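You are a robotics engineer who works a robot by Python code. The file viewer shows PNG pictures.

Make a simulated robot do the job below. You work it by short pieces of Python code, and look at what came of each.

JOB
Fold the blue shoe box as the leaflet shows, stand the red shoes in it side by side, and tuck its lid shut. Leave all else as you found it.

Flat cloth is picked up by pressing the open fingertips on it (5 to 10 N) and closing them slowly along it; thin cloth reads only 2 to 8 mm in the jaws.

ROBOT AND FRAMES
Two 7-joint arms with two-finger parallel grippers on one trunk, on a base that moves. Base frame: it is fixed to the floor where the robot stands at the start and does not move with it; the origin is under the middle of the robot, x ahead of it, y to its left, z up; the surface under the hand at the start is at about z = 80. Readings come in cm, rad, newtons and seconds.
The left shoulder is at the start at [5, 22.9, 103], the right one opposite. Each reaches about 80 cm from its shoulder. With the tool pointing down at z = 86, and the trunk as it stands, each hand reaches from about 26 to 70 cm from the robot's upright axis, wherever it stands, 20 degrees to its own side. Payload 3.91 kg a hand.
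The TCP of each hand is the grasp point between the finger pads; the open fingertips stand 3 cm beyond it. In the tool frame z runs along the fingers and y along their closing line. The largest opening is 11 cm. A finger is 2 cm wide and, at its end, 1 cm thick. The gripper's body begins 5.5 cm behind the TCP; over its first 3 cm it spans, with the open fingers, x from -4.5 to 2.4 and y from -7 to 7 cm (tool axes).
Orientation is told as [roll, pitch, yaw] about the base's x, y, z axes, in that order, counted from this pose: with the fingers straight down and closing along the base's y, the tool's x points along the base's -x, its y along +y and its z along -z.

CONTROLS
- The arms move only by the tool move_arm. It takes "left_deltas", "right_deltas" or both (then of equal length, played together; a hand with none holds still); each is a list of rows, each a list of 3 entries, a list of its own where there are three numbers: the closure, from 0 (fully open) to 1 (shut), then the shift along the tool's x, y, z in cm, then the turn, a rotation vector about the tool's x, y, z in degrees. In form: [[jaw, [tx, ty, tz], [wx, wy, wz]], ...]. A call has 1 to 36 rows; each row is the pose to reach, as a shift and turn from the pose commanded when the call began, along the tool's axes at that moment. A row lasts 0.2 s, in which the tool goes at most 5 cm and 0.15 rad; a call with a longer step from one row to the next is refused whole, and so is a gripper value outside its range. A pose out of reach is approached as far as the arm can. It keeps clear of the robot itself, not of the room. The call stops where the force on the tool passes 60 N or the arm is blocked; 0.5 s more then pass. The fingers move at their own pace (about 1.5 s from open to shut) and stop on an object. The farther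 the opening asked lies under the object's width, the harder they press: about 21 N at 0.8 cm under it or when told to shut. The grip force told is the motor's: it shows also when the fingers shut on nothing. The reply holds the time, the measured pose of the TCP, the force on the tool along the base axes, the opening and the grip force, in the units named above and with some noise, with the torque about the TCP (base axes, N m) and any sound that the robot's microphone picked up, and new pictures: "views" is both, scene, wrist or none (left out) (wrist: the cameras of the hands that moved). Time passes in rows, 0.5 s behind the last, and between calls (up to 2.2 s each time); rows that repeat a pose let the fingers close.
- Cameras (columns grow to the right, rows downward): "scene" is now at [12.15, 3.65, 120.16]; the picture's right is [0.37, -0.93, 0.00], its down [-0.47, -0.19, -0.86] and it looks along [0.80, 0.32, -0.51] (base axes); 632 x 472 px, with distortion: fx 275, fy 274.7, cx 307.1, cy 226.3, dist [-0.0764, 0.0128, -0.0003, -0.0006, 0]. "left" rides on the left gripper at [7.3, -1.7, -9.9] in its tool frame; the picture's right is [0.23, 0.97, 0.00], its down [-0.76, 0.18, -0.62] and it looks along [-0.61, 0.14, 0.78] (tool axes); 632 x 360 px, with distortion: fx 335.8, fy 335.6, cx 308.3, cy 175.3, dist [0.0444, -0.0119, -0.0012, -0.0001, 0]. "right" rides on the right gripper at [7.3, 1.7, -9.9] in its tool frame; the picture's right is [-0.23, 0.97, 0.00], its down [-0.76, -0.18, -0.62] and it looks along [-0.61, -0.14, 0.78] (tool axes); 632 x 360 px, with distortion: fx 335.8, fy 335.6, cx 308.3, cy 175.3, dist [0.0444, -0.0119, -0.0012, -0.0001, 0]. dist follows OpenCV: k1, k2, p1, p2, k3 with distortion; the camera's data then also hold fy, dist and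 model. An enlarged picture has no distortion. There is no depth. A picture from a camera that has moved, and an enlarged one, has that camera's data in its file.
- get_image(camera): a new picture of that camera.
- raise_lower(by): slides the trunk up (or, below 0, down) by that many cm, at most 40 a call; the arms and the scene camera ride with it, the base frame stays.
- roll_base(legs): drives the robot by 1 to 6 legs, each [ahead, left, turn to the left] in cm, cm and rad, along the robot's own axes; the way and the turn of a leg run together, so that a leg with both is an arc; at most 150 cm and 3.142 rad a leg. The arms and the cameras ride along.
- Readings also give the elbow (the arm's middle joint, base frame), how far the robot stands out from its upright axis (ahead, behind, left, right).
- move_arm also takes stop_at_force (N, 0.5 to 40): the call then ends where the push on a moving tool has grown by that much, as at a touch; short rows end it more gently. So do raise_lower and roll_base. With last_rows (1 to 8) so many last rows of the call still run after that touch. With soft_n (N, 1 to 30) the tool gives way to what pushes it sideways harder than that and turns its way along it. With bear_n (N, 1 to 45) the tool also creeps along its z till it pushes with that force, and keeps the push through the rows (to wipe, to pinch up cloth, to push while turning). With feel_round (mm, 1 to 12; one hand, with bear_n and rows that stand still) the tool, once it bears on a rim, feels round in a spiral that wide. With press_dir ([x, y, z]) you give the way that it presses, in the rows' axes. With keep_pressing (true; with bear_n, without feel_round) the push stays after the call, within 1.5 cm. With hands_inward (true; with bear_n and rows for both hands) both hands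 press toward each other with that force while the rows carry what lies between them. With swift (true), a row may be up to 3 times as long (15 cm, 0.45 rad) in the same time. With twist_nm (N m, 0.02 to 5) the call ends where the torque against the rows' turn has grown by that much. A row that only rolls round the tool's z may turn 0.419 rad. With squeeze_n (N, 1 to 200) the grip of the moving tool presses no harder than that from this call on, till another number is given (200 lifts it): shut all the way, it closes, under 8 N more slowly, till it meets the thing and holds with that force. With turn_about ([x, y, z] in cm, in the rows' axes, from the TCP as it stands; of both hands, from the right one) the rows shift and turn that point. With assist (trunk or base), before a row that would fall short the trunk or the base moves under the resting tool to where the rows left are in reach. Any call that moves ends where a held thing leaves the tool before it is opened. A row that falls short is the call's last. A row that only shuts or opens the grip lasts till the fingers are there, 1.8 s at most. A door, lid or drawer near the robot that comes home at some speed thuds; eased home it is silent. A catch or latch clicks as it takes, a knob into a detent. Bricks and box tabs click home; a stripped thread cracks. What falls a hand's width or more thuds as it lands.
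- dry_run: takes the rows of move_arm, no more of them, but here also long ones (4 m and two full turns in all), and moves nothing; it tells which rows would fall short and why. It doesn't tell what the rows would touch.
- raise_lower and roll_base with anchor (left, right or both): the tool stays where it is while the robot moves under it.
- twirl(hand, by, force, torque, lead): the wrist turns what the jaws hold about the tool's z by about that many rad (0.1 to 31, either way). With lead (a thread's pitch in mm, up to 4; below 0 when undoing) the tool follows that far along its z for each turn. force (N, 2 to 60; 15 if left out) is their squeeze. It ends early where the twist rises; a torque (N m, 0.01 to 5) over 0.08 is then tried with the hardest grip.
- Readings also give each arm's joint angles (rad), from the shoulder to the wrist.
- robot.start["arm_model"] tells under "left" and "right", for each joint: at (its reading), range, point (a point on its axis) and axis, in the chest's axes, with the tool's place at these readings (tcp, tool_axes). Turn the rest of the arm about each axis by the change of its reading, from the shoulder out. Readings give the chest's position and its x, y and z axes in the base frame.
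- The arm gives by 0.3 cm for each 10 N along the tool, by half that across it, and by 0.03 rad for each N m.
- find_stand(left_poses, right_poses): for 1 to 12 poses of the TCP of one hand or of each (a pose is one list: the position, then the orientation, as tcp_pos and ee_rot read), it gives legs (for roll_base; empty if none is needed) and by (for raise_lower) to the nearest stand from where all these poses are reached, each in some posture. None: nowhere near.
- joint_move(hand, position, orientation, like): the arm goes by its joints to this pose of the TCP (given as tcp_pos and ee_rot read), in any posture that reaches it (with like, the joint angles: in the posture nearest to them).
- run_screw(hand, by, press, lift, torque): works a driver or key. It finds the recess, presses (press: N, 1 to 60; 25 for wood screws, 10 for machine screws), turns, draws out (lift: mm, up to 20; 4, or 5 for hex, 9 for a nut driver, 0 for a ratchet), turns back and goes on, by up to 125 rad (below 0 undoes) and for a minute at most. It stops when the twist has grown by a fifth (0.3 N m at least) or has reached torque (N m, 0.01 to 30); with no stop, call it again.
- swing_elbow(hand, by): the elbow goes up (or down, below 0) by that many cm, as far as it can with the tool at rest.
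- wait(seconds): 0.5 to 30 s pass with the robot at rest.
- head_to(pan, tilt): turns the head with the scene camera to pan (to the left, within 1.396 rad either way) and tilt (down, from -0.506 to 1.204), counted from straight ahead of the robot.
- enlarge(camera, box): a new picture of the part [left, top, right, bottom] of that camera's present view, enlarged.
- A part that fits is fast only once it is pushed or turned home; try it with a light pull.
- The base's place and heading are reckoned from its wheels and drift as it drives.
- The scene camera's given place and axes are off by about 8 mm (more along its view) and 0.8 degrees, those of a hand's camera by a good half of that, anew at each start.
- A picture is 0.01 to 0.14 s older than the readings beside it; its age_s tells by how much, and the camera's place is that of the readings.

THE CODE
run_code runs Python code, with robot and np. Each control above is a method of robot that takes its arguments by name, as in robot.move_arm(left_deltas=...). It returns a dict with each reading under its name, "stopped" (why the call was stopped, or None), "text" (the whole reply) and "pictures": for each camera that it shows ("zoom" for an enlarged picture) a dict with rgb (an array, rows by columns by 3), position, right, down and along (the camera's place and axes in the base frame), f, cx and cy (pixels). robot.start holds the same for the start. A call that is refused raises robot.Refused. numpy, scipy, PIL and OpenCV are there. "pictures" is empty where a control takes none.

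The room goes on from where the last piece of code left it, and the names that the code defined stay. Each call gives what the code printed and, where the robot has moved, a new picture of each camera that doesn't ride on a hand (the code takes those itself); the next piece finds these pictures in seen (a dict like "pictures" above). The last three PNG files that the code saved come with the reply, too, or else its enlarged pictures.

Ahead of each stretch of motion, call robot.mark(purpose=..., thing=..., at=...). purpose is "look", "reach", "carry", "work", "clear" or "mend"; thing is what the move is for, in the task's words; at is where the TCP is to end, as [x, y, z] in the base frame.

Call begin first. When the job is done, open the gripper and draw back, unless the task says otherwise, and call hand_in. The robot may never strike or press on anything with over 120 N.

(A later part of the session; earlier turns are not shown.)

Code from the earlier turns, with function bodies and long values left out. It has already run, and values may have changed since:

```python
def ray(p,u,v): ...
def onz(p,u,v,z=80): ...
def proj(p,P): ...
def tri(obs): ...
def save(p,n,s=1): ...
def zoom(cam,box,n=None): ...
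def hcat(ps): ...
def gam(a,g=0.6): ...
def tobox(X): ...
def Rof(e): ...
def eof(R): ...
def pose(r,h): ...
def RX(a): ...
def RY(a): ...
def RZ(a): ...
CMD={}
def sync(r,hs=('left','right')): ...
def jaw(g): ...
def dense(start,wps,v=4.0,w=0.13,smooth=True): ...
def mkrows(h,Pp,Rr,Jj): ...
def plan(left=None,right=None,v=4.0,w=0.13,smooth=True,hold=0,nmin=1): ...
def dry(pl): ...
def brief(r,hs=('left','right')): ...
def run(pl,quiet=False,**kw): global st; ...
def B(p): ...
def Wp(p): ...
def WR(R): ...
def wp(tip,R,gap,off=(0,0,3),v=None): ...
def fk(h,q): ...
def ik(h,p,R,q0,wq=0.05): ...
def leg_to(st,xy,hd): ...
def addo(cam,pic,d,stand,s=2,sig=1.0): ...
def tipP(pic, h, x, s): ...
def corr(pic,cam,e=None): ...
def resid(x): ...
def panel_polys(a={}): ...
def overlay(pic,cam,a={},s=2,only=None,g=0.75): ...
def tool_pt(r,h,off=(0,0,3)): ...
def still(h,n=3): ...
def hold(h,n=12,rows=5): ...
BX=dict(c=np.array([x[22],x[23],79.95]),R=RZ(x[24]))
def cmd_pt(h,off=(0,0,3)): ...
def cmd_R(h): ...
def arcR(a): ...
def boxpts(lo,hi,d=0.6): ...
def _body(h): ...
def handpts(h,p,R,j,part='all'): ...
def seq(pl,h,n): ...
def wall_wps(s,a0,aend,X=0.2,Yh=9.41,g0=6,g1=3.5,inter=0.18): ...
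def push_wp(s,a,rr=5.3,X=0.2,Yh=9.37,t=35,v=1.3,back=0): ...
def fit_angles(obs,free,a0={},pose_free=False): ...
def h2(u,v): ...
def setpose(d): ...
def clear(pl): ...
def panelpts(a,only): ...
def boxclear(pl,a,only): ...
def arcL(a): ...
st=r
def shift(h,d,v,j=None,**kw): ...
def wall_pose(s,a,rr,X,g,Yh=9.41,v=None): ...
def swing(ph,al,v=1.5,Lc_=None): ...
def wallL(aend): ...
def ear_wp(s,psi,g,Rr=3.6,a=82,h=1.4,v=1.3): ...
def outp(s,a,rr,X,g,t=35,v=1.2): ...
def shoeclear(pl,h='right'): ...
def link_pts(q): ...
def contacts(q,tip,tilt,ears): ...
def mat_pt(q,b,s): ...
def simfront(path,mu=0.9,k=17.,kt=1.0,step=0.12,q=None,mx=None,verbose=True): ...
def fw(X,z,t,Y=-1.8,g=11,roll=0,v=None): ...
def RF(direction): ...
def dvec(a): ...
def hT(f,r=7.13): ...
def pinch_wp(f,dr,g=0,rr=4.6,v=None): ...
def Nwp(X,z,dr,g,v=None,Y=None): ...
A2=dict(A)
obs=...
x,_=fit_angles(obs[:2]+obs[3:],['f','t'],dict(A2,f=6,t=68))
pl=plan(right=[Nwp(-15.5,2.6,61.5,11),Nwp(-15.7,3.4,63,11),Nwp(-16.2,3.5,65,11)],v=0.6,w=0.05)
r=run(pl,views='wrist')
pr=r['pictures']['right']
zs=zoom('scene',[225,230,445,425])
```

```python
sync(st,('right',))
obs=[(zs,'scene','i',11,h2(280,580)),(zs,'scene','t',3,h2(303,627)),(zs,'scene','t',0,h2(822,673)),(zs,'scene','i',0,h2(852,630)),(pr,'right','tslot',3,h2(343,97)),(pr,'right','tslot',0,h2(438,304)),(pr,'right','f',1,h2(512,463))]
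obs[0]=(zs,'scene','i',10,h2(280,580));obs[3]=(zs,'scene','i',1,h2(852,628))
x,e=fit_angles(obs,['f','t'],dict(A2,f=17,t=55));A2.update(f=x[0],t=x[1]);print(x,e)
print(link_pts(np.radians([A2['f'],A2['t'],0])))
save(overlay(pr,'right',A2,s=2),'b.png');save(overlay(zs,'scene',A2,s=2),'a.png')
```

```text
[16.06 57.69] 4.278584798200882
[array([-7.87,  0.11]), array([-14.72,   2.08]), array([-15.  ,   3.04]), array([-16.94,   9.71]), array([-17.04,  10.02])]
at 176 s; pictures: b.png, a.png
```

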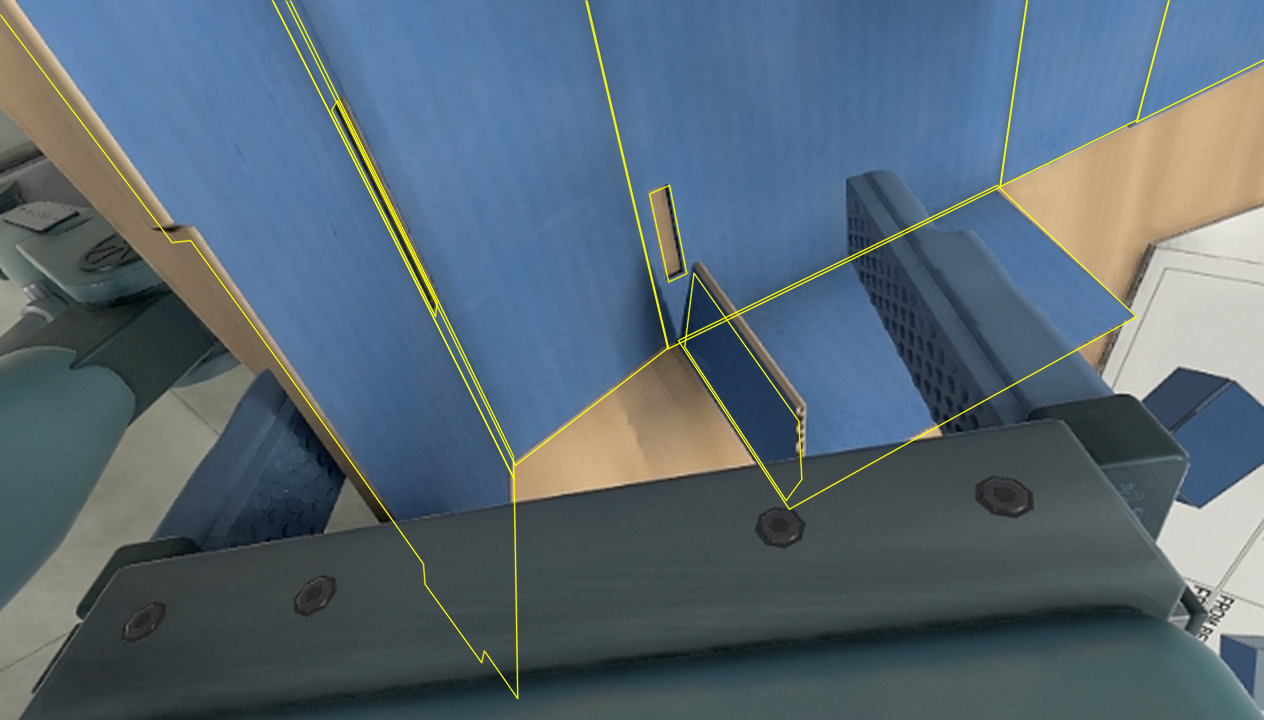

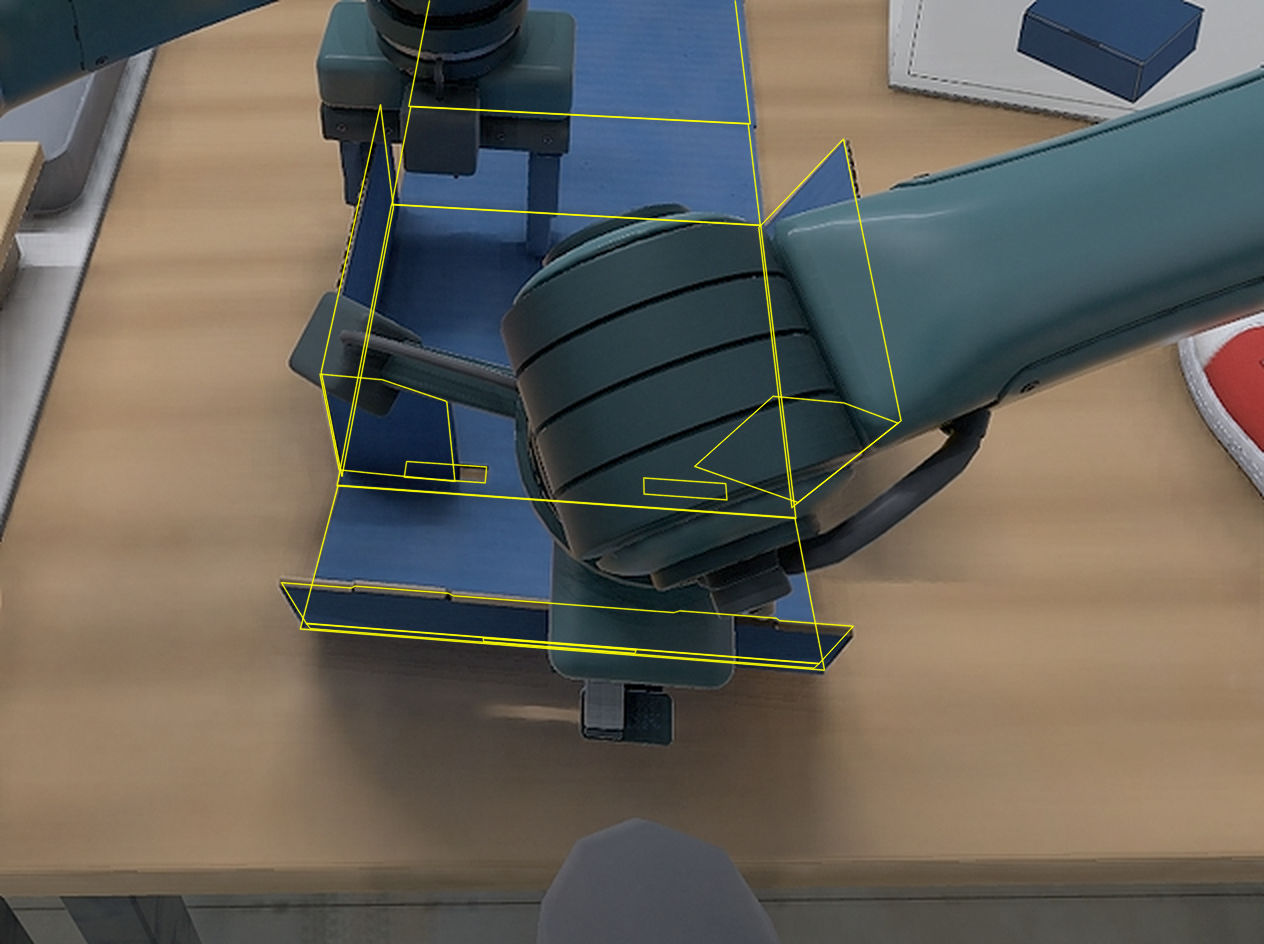

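```python
Wn=[Nwp(-15.85,2.3,62.5,11),Nwp(-15.35,1.55,60,11),Nwp(-14.6,1.45,58,11),Nwp(-14.07,2.6,57,11),Nwp(-13.35,3.6,56,11),Nwp(-12.39,4.46,53,11),Nwp(-11,5.2,50,11),Nwp(-9.6,5.9,47,11),Nwp(-8.3,6.2,44,11)]
pl=plan(right=Wn,v=0.8,w=0.06)
dry(pl);clear(pl)
for p_,R_,j_ in seq(pl,'right',0): print(B(p_+R_@np.array([0,-5.5,3])),np.degrees(eof(BX['R'].T@R_)).round(1))
boxclear(pl,A2,['sL','eL','sR','eR'])
```

```text
13 rows: every row is in reach
hand-hand [8.2 8.2 7.6 7.2 6.9 6.7 6.4 6.1 5.7 5.4 4.9 4.4 4. ] 
lowest L,R [0.25 0.93] left to neighbour 11.6
[-15.9   -1.93   2.52] [ 26.9   0.  -90. ]
[-15.45  -1.92   1.61] [ 29.6   0.  -90. ]
[-14.56  -1.92   1.46] [ 32.1   0.  -90. ]
[-14.25  -1.92   2.1 ] [ 32.6   0.  -90. ]
[-13.92  -1.92   2.84] [ 33.2  -0.  -90. ]
[-13.47  -1.92   3.44] [ 33.8  -0.  -90. ]
[-12.93  -1.92   4.01] [ 35.4  -0.  -90. ]
[-12.31  -1.92   4.52] [ 37.2   0.  -90. ]
[-11.58  -1.92   4.92] [ 38.8  -0.  -90. ]
[-10.81  -1.92   5.3 ] [ 40.4  -0.  -90. ]
[-10.05  -1.92   5.71] [ 42.1   0.  -90. ]
[-9.23 -1.92  6.01] [ 43.9  -0.  -90. ]
[-8.3  -1.92  6.2 ] [ 46.   0. -90.]
right to ['sL', 'eL', 'sR', 'eR'] [4.4 4.2 4.6 5.  5.5 5.9 6.2 5.7 5.2 4.7 4.3 4.  3.7]
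at 176 s; pictures: scene
```

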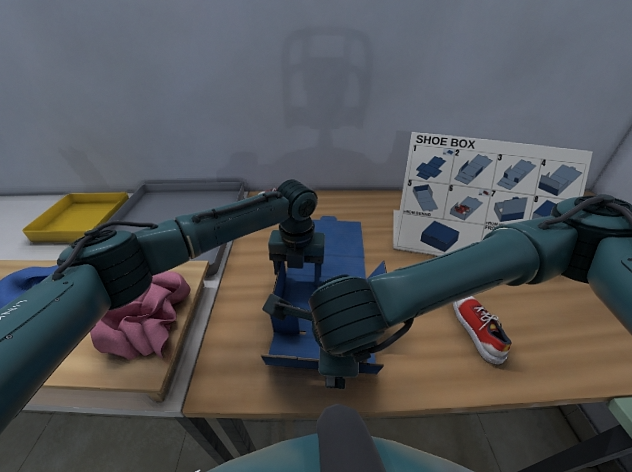

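```python
pl=plan(right=Wn[:6],v=0.6,w=0.06)
robot.mark(purpose='work',thing='front wall of the blue shoe box',at=pl['right'][1][0].tolist())
r=run(pl,views='wrist',stop_at_force=10)
print(tool_pt(r,'right',(0,-5.5,3)))
pr=r['pictures']['right'];zs=zoom('scene',[225,230,445,425])
A2.update(f=46,t=57)
save(overlay(zs,'scene',A2,s=2),'a.png');save(overlay(pr,'right',A2,s=2),'b.png')
```

```text
right: box [-9.89 -1.88 10.35] rot [ 36.96   0.23 -89.68] F [-1.67 -0.71 -0.8 ] gap 10.98 grip 0.2 q [ 1.5   0.32 -1.8   2.22 -2.37  1.68  0.44]
t 179.1 stopped: None ["right joints allow a turn about the tool's z of: [2.967, -4.014]"]
[-12.48  -1.87   4.65]
at 179 s; pictures: scene, a.png, b.png
```

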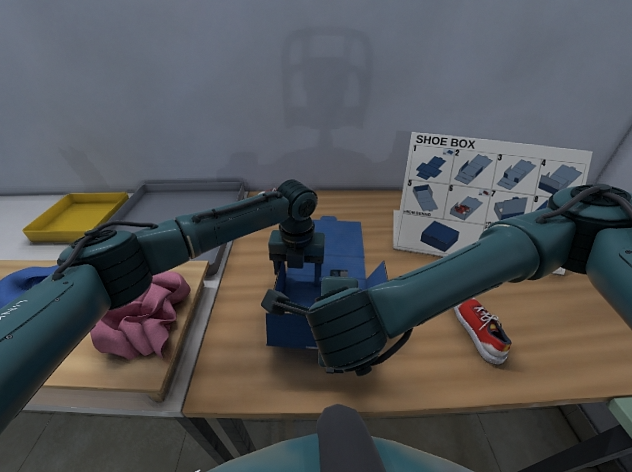

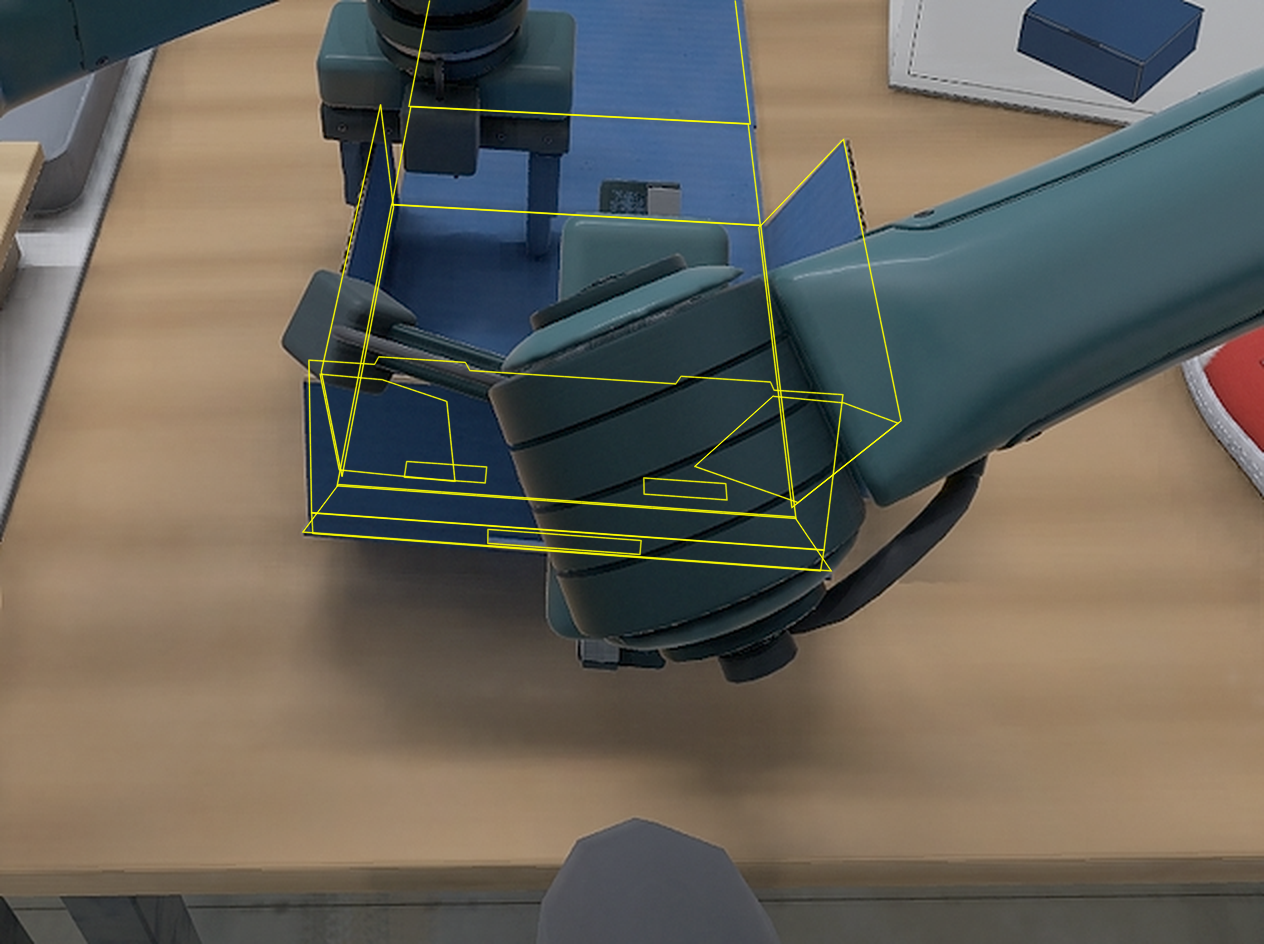

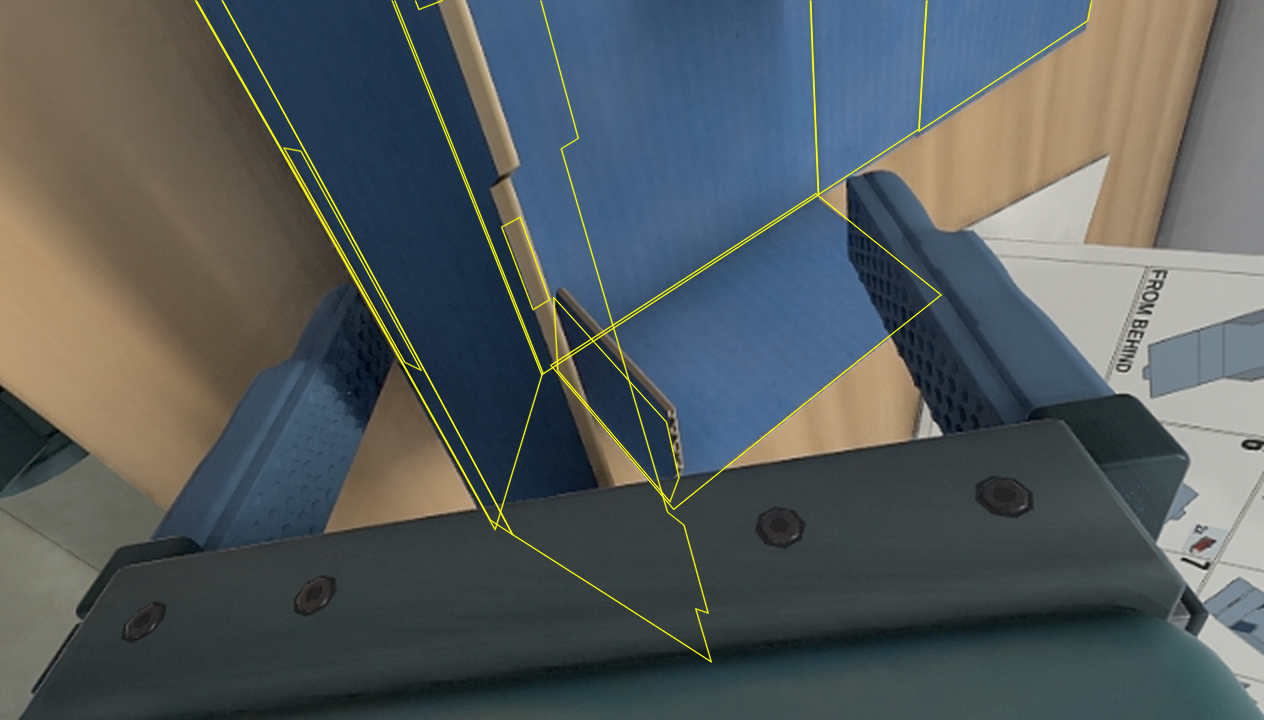

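```python
pl=plan(right=Wn[6:],v=0.7,w=0.06)
robot.mark(purpose='work',thing='front wall of the blue shoe box',at=pl['right'][1][0].tolist())
r=run(pl,views='wrist',stop_at_force=10)
print(tool_pt(r,'right',(0,-5.5,3)));brief(r,('left',))
pr=r['pictures']['right'];zs=zoom('scene',[225,230,445,425])
A2.update(f=86,t=52)
save(overlay(zs,'scene',A2,s=2),'a.png');save(overlay(pr,'right',A2,s=2),'b.png')
```

```text
right: box [-6.98 -1.91 12.19] rot [ 45.66   0.29 -89.79] F [-1.94 -1.21 -0.7 ] gap 10.98 grip 0.4 q [ 1.55  0.32 -1.84  2.2  -2.48  1.7   0.43]
t 181.1 stopped: None ["right joints allow a turn about the tool's z of: [2.967, -4.014]"]
[-8.68 -1.89  6.16]
left: box [5.99 5.92 3.28] rot [ -0.23   0.23 179.67] F [ 1.19  1.61 19.5 ] gap 7.33 grip 0.1 q [ 1.27  0.17 -1.43  1.1   1.26 -1.52 -2.29]
t 181.1 stopped: None ["right joints allow a turn about the tool's z of: [2.967, -4.014]"]
at 181 s; pictures: scene, a.png, b.png
```

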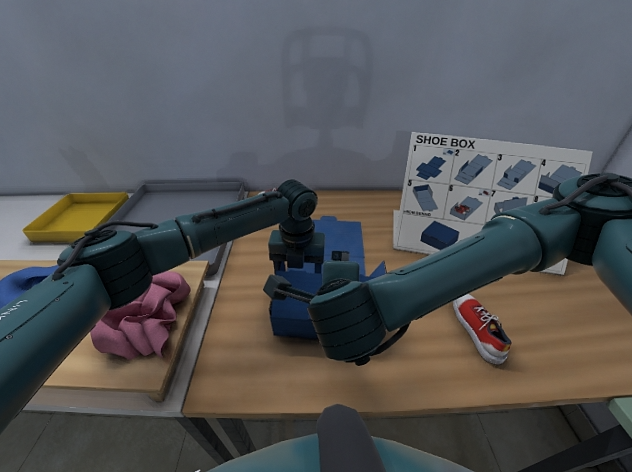

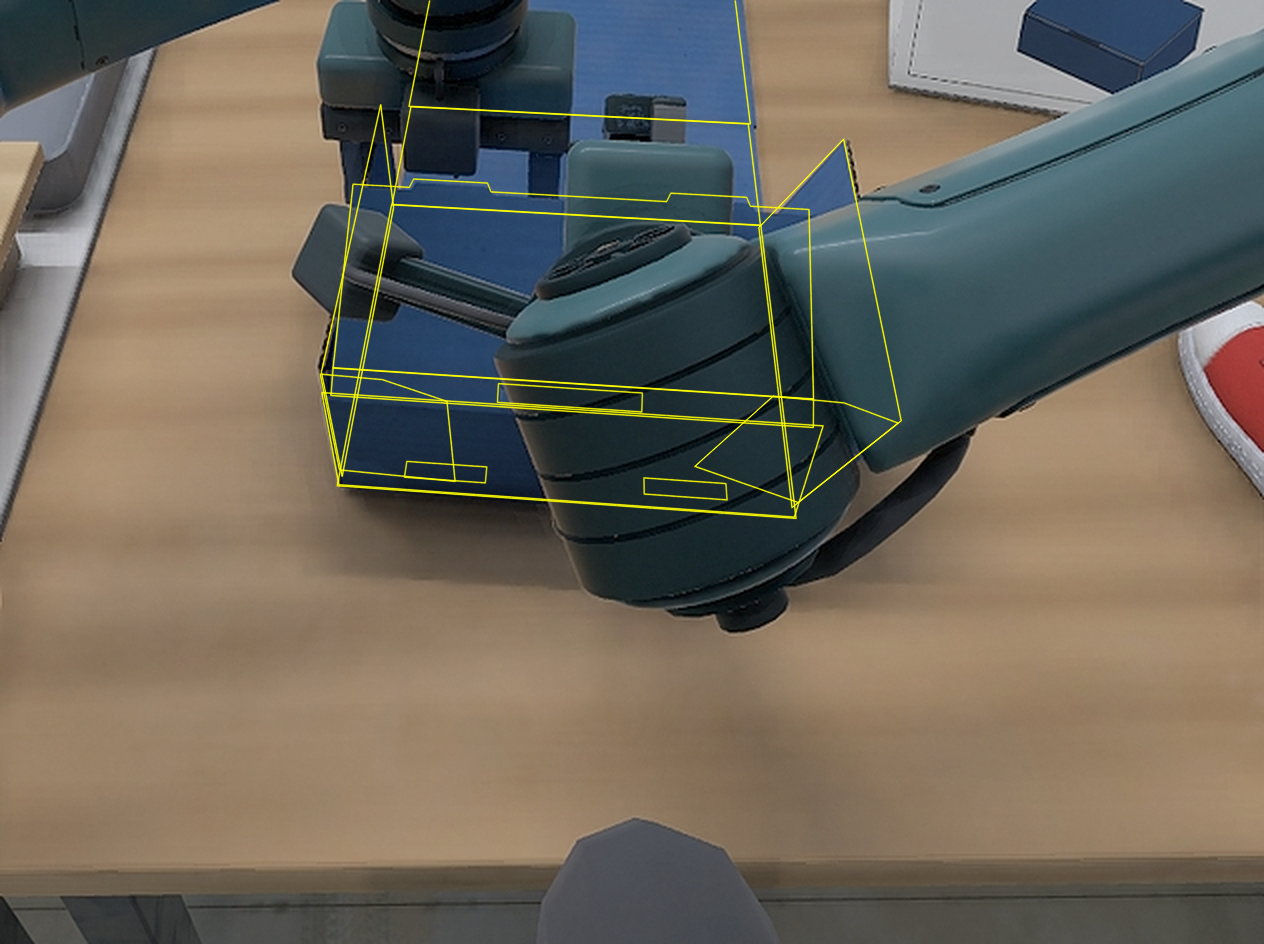

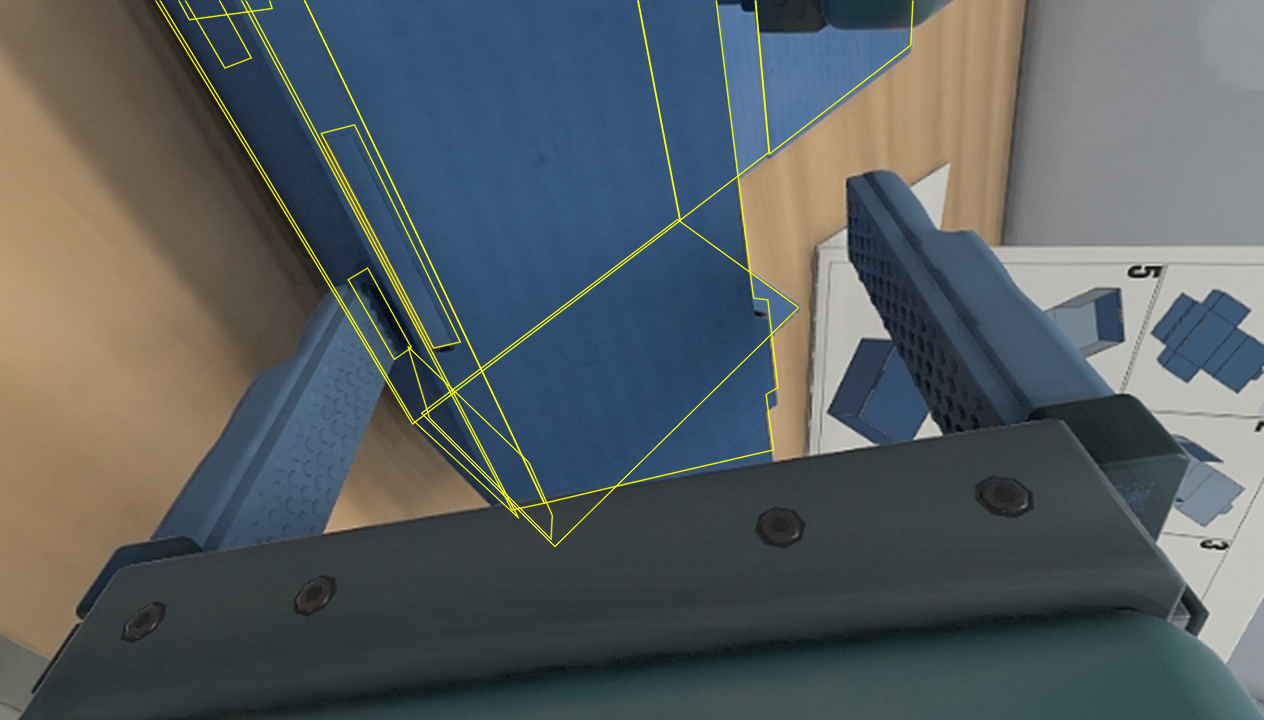

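```python
CMD['right'][0]=CMD['right'][0]+BX['R']@np.array([-0.25,0,0])
XN=-8.15
Wr=[Nwp(XN,6.3,46,7.0),Nwp(XN,6.0,60,6.3),Nwp(XN,5.6,75,6.1),Nwp(XN,4.6,85,5.4),Nwp(XN,3.3,90,4.3),Nwp(XN,2.4,90,3.0)]
pl=plan(right=Wr,v=0.7,w=0.07)
dry(pl);clear(pl)
for p_,R_,j_ in seq(pl,'right',0):
    g=11*(1-j_);F_=B(p_+R_@np.array([0,g/2,3]));print(B(p_+R_@np.array([0,-g/2,3])),F_,round(g,1),round(np.degrees(np.arctan2(F_[2]-7.25,F_[0]+7.87))))
boxclear(pl,A2,['sL','eL','sR','eR'])
```

```text
17 rows: every row is in reach
hand-hand [4.9 5.5 5.9 5.8 5.7 5.6 5.5 5.3 5.2 5.2 4.7 4.2 3.9 3.6 3.5 3.8 4.2] 
lowest L,R [0.25 2.4 ] left to neighbour 11.6
[-8.58 -1.92  6.15] [-1.81 -1.92 13.  ] 9.6 44
[-8.45 -1.92  6.18] [-2.58 -1.92 11.98] 8.3 42
[-8.17 -1.92  6.28] [-3.12 -1.92 11.11] 7.0 39
[-8.29 -1.92  6.16] [-3.07 -1.92 10.5 ] 6.8 34
[-8.26 -1.92  6.09] [-2.92 -1.92  9.96] 6.6 29
[-8.18 -1.92  6.04] [-2.75 -1.92  9.44] 6.4 23
[-8.16 -1.92  5.95] [-2.63 -1.92  8.93] 6.3 18
[-8.14 -1.92  5.87] [-2.47 -1.92  8.44] 6.2 12
[-8.11 -1.92  5.79] [-2.33 -1.92  7.96] 6.2 7
[-8.12 -1.92  5.67] [-2.26 -1.92  7.43] 6.1 2
[-8.14 -1.92  5.47] [-2.33 -1.92  6.8 ] 6.0 -5
[-8.11 -1.92  5.08] [-2.5  -1.92  5.97] 5.7 -13
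[-8.15 -1.92  4.62] [-2.76 -1.92  5.11] 5.4 -23
[-8.1  -1.92  4.07] [-3.16 -1.92  4.32] 4.9 -32
[-8.13 -1.92  3.49] [-3.66 -1.92  3.55] 4.5 -41
[-8.08 -1.92  2.93] [-4.3  -1.92  2.93] 3.8 -50
[-8.15 -1.92  2.4 ] [-5.15 -1.92  2.4 ] 3.0 -61
right to ['sL', 'eL', 'sR', 'eR'] [3.8 3.7 3.7 3.7 3.7 3.6 3.6 3.6 3.5 3.5 3.4 3.2 3.  2.8 2.5 2.4 2.4]
at 181 s; pictures: scene
```

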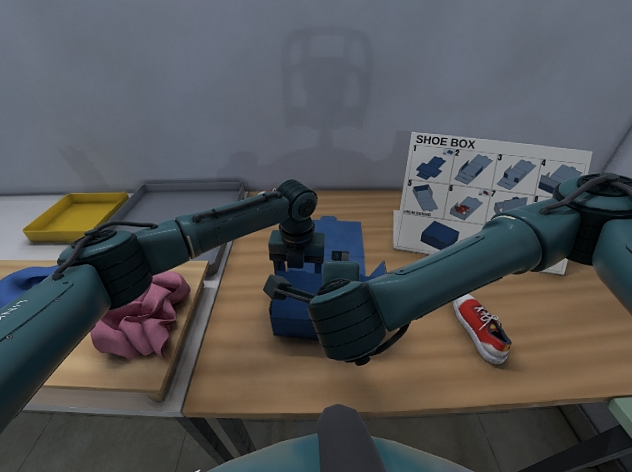

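```python
pl=plan(right=Wr[:3],v=0.7,w=0.07,nmin=14)
robot.mark(purpose='work',thing='inner wall of the blue shoe box',at=pl['right'][1][0].tolist())
r=run(pl,views='wrist',stop_at_force=12)
g=r['right_finger_gap'];print(tool_pt(r,'right',(0,-g/2,3)),tool_pt(r,'right',(0,g/2,3)));brief(r,('left',))
pr=r['pictures']['right'];zs=zoom('scene',[225,230,445,425])
A2.update(f=88,t=90)
save(overlay(zs,'scene',A2,s=2),'a.png');save(overlay(pr,'right',A2,s=2),'b.png')
```

```text
right: box [-7.96 -1.86 11.68] rot [ 43.6    0.23 -90.19] F [-3.66 -0.68  2.5 ] gap 8.37 grip 19.4 q [ 1.53  0.31 -1.83  2.21 -2.46  1.71  0.44]
t 182.7 stopped: stopped in row 5 (right hand): the force on the tool changed by as much as was asked; the commanded pose now lies on the row's line, as far along as the tool got ["right joints allow a turn about the tool's z of: [2.967, -4.189]", "stopped in row 5 (right hand): the force on the tool changed by as much as was asked; the commanded pose now lies on the row's line, as far along as the tool got"]
[-8.93 -1.84  6.62] [-2.86 -1.88 12.39]
left: box [5.99 5.92 3.28] rot [ -0.23   0.23 179.67] F [ 1.66  0.39 20.5 ] gap 7.33 grip 0.0 q [ 1.27  0.17 -1.43  1.1   1.26 -1.52 -2.29]
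t 182.7 stopped: stopped in row 5 (right hand): the force on the tool changed by as much as was asked; the commanded pose now lies on the row's line, as far along as the tool got ["right joints allow a turn about the tool's z of: [2.967, -4.189]", "stopped in row 5 (right hand): the force on the tool changed by as much as was asked; the commanded pose now lies on the row's line, as far along as the tool got"]
at 183 s; pictures: scene, a.png, b.png
```

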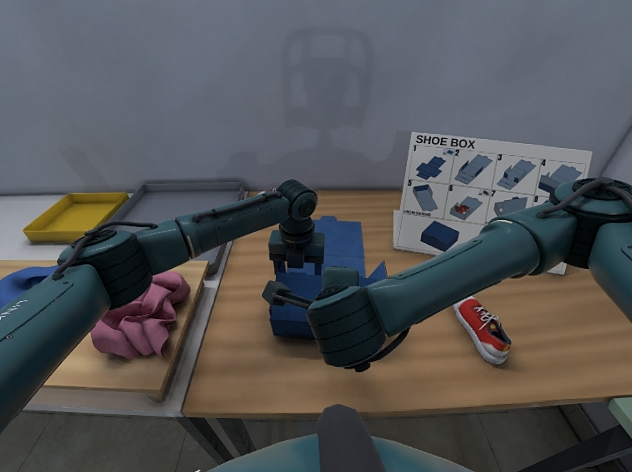

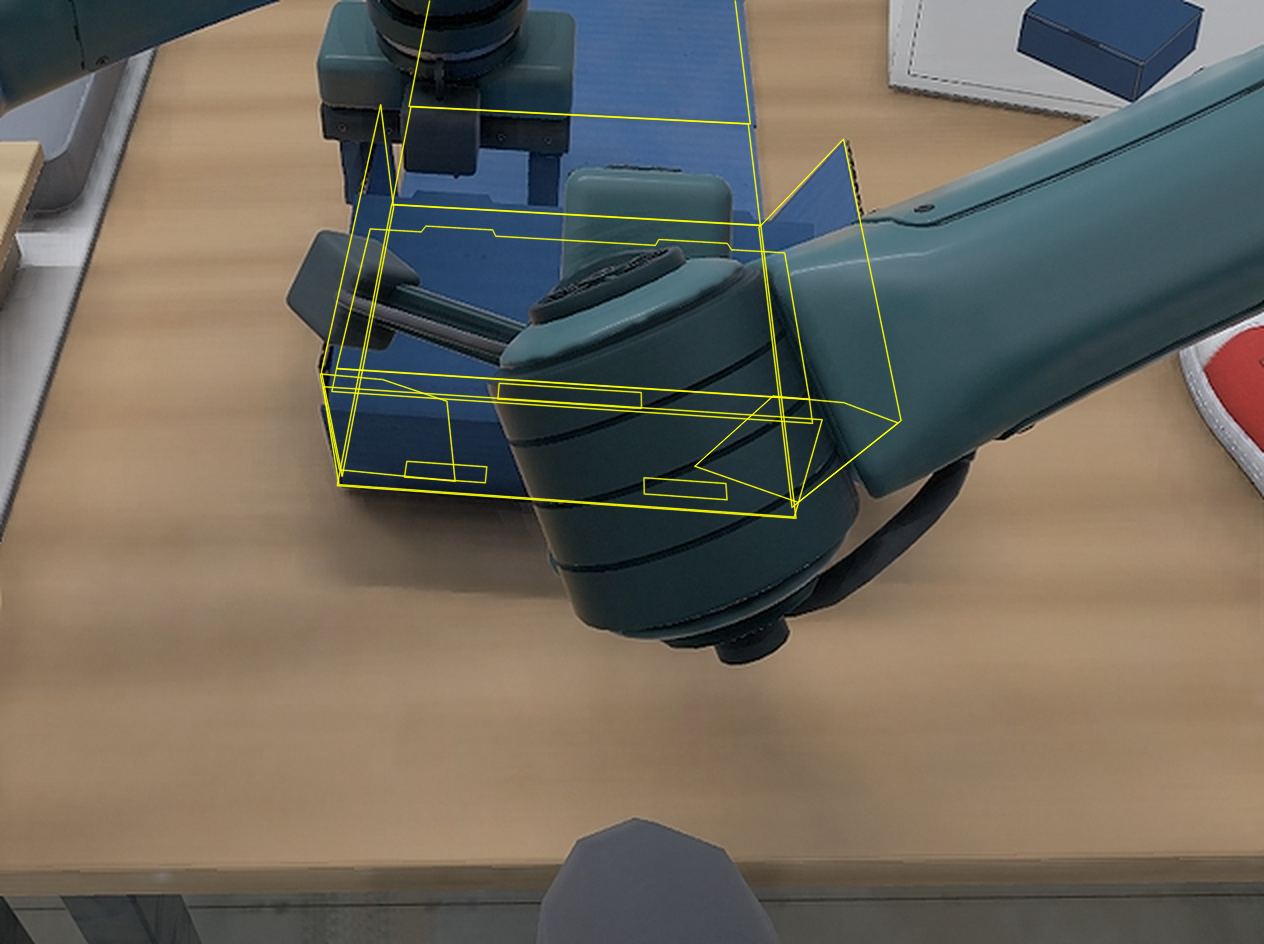

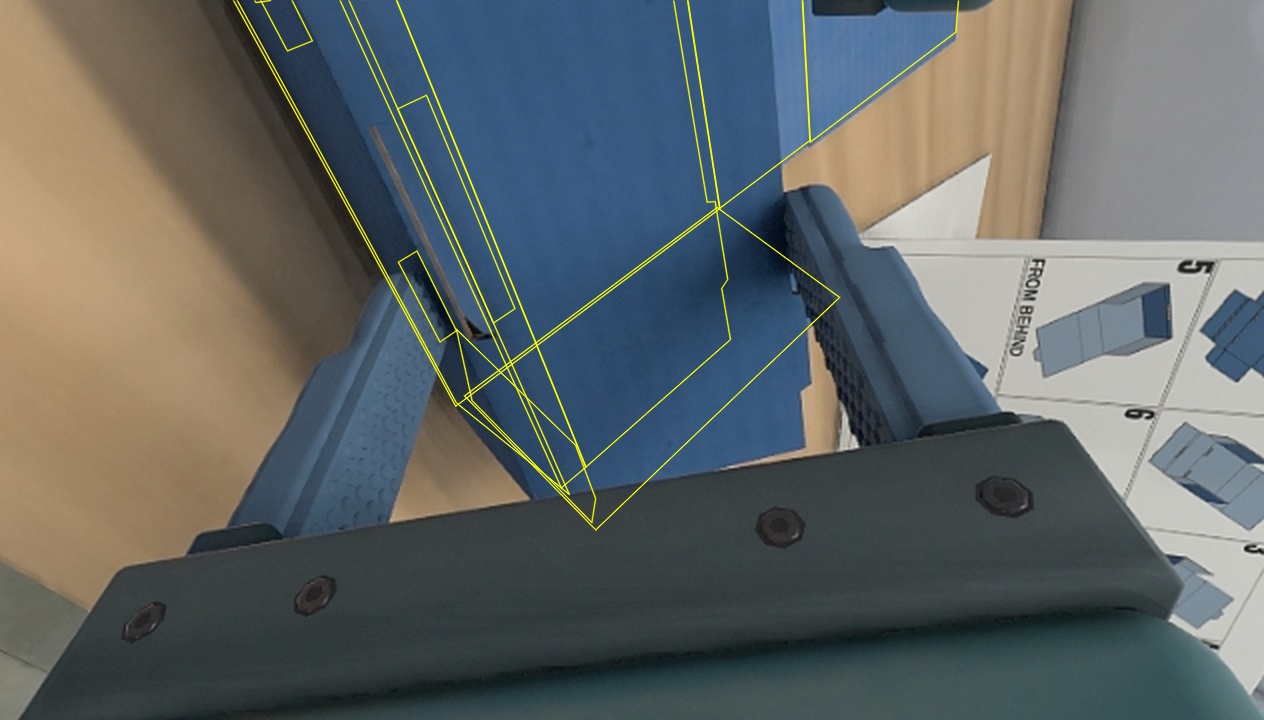

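```python
obs=[(zs,'scene','i',1,h2(814,224)),(zs,'scene','i',10,h2(353,194)),(pr,'right','i',1,h2(805,448)),(pr,'right','tslot',0,h2(470,338)),(pr,'right','tslot',3,h2(372,126))]
x,e=fit_angles(obs,['f','t'],dict(A2,f=84,t=52));print(x,e,link_pts(np.radians([x[0],x[1],0])))
CMD['right'][2]=jaw(8.0)
for dr in (42,40,38):
    Wr0=[Nwp(-8.9,6.6,45,9.4),Nwp(-8.15,6.65,dr,9.4),Nwp(-8.15,6.65,dr,7.4),Nwp(XN,6.4,50,6.8)]
    pl=plan(right=Wr0,v=0.6,w=0.06);dry(pl)
print(robot.start['arm_model']['right'].keys() if hasattr(robot.start['arm_model']['right'],'keys') else robot.start['arm_model']['right'][3])
```

```text
[81.93 56.22] 2.5395993497941163 [array([-7.87,  0.11]), array([-8.87,  7.17]), array([-8.13,  7.84]), array([-2.96, 12.47]), array([-2.71, 12.69])]
6 rows: every row is in reach
8 rows: every row is in reach
9 rows: every row is in reach
dict_keys(['at', 'range', 'point', 'axis', 'slides', 'tcp', 'tool_axes'])
at 183 s; pictures: scene
```

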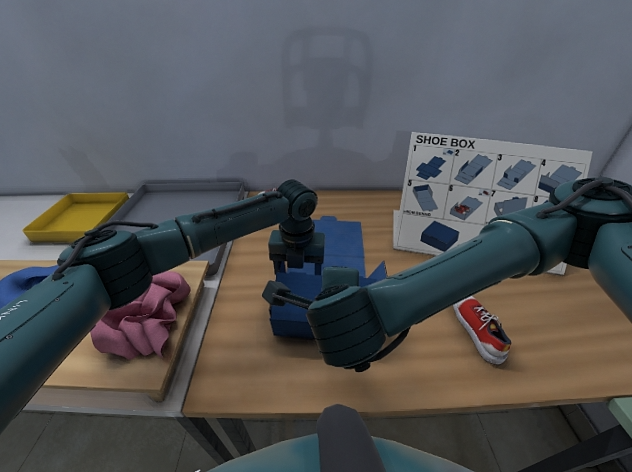

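```python
Wr0=[Nwp(-8.9,6.55,45,9.4),Nwp(-8.1,6.6,39,9.4),Nwp(-8.1,6.6,39,7.4),Nwp(XN,6.4,52,6.7)]
pl=plan(right=Wr0,v=0.6,w=0.06,nmin=14)
clear(pl)
robot.mark(purpose='mend',thing='inner wall of the blue shoe box',at=pl['right'][1][0].tolist())
r=run(pl,views='wrist',stop_at_force=12)
g=r['right_finger_gap'];print(tool_pt(r,'right',(0,-g/2,3)),tool_pt(r,'right',(0,g/2,3)));brief(r,('left',))
pr=r['pictures']['right'];zs=zoom('scene',[225,230,445,425])
A2.update(f=88,t=58)
save(overlay(zs,'scene',A2,s=2),'a.png');save(overlay(pr,'right',A2,s=2),'b.png')
```

```text
hand-hand [5.5 5.3 5.3 5.3 5.4 5.7 6.  6.1 6.1 6.1 6.  6.  5.8 5.7] 
lowest L,R [0.25 5.67] left to neighbour 11.6
right: box [-7.21 -1.94 10.78] rot [ 37.87   0.17 -89.39] F [-1.21 -0.15 -0.6 ] gap 6.72 grip 0.8 q [ 1.64  0.32 -1.9   2.16 -2.31  1.54  0.45]
t 186.3 stopped: None ["right joints allow a turn about the tool's z of: [3.142, -4.014]"]
[-8.02 -1.94  6.35] [-2.72 -1.89 10.47]
left: box [5.99 5.92 3.28] rot [ -0.23   0.17 179.67] F [-0.24  1.49 21.4 ] gap 7.33 grip 0.0 q [ 1.27  0.17 -1.43  1.1   1.26 -1.52 -2.29]
t 186.3 stopped: None ["right joints allow a turn about the tool's z of: [3.142, -4.014]"]
at 186 s; pictures: scene, a.png, b.png
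```

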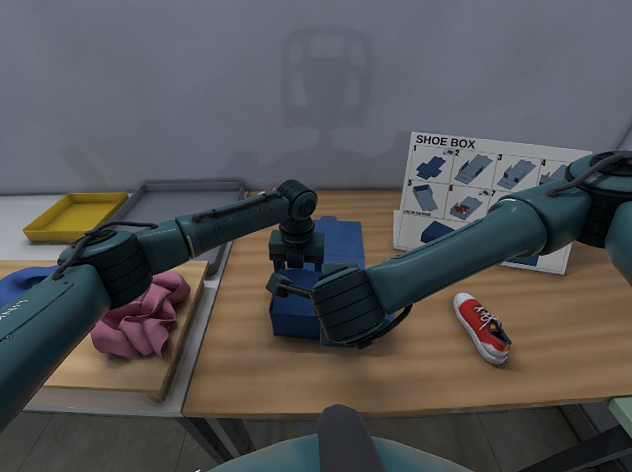

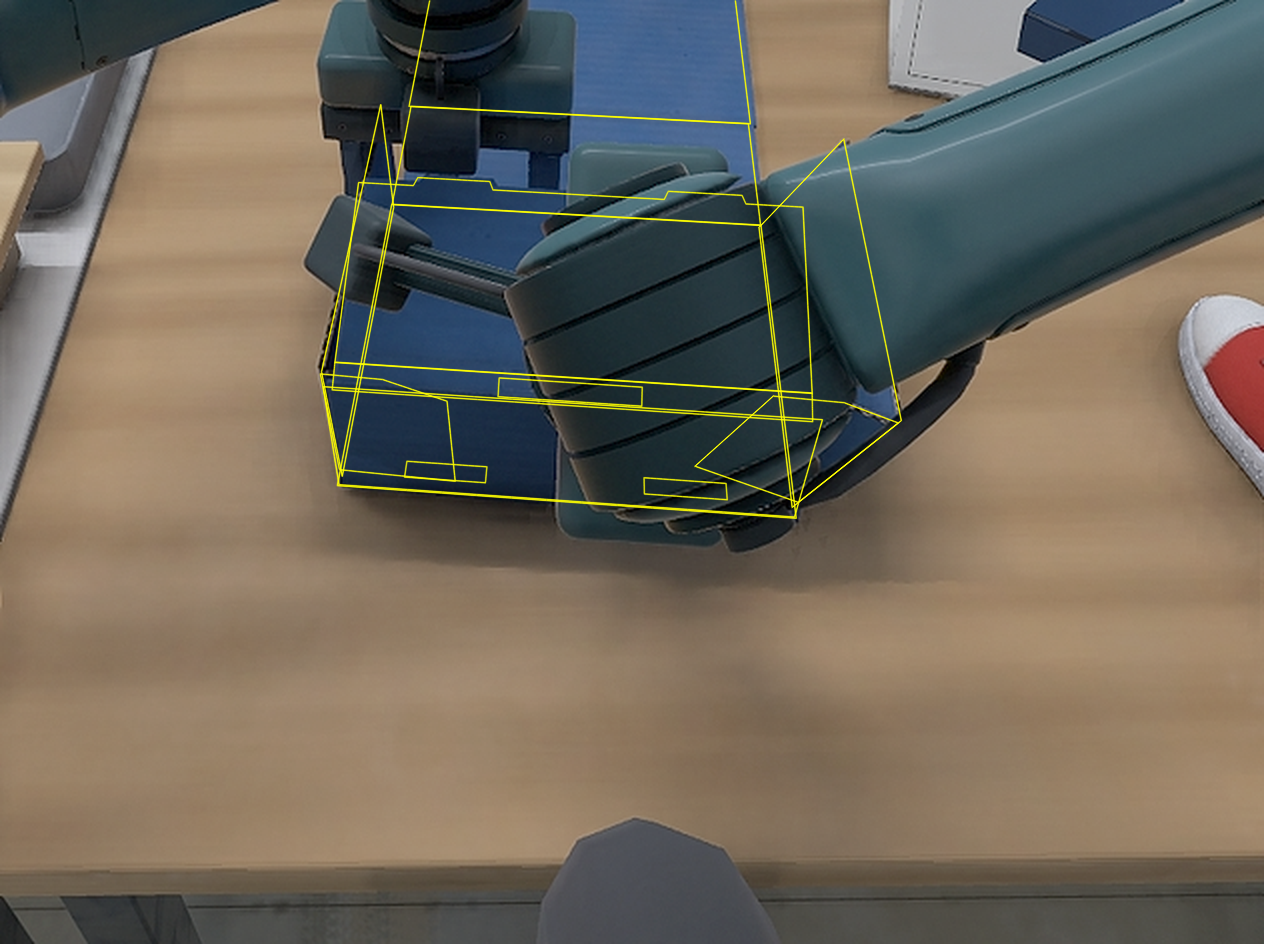

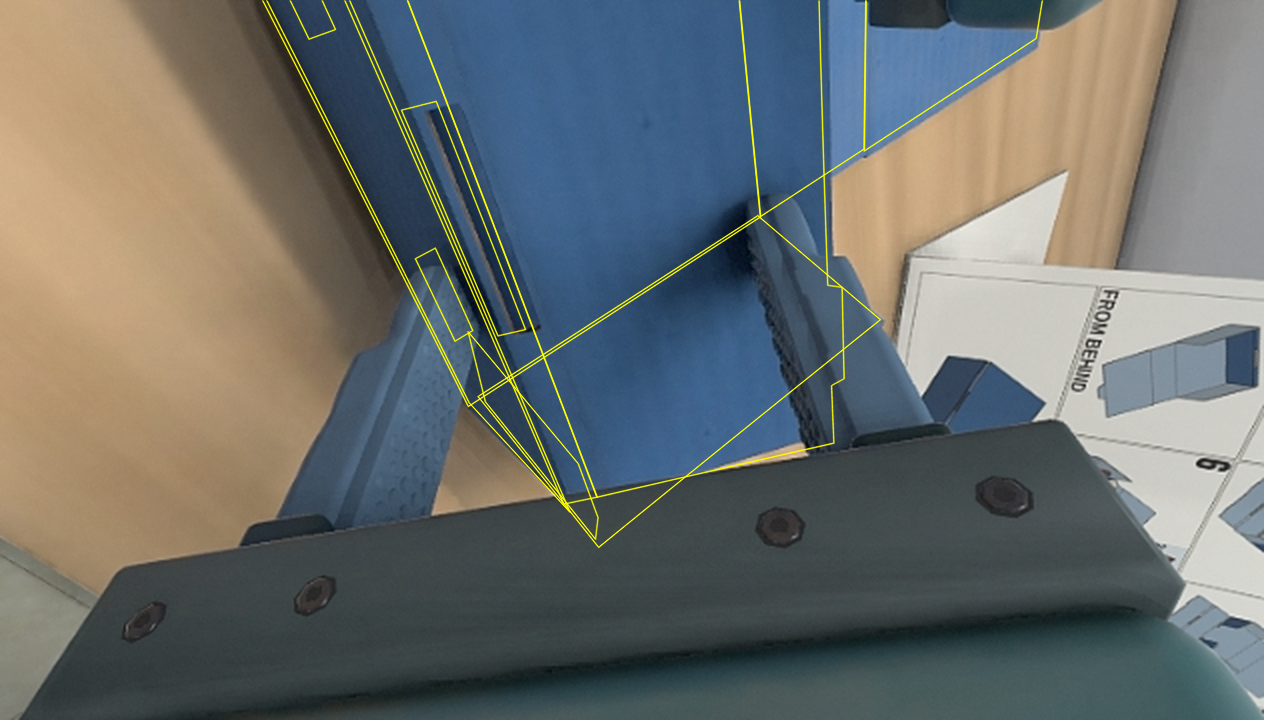

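```python
pl=plan(right=Wr[1:3],v=0.6,w=0.06)
robot.mark(purpose='work',thing='inner wall of the blue shoe box',at=pl['right'][1][0].tolist())
r=run(pl,views='wrist',stop_at_force=12)
g=r['right_finger_gap'];print(tool_pt(r,'right',(0,-g/2,3)),tool_pt(r,'right',(0,g/2,3)));brief(r,('left',))
pr=r['pictures']['right'];zs=zoom('scene',[225,230,445,425])
A2.update(f=89,t=88)
save(overlay(zs,'scene',A2,s=2),'a.png');save(overlay(pr,'right',A2,s=2),'b.png');save(gam(zs['rgb'],0.6),'c.png',2)
```

```text
right: box [-5.78 -1.87  9.37] rot [ 15.07   0.06 -89.56] F [-1.98 -0.7   3.6 ] gap 6.08 grip 0.5 q [ 1.59  0.38 -1.78  1.93 -1.88  1.4   0.09]
t 188.1 stopped: None ["right joints allow a turn about the tool's z of: [3.316, -3.142]"]
[-7.94 -1.88  5.68] [-2.07 -1.84  7.26]
left: box [5.99 5.92 3.28] rot [ -0.23   0.23 179.67] F [ 0.47  1.92 21.  ] gap 7.33 grip 0.1 q [ 1.27  0.17 -1.43  1.1   1.26 -1.52 -2.29]
t 188.1 stopped: None ["right joints allow a turn about the tool's z of: [3.316, -3.142]"]
at 188 s; pictures: scene, a.png, b.png, c.png
```

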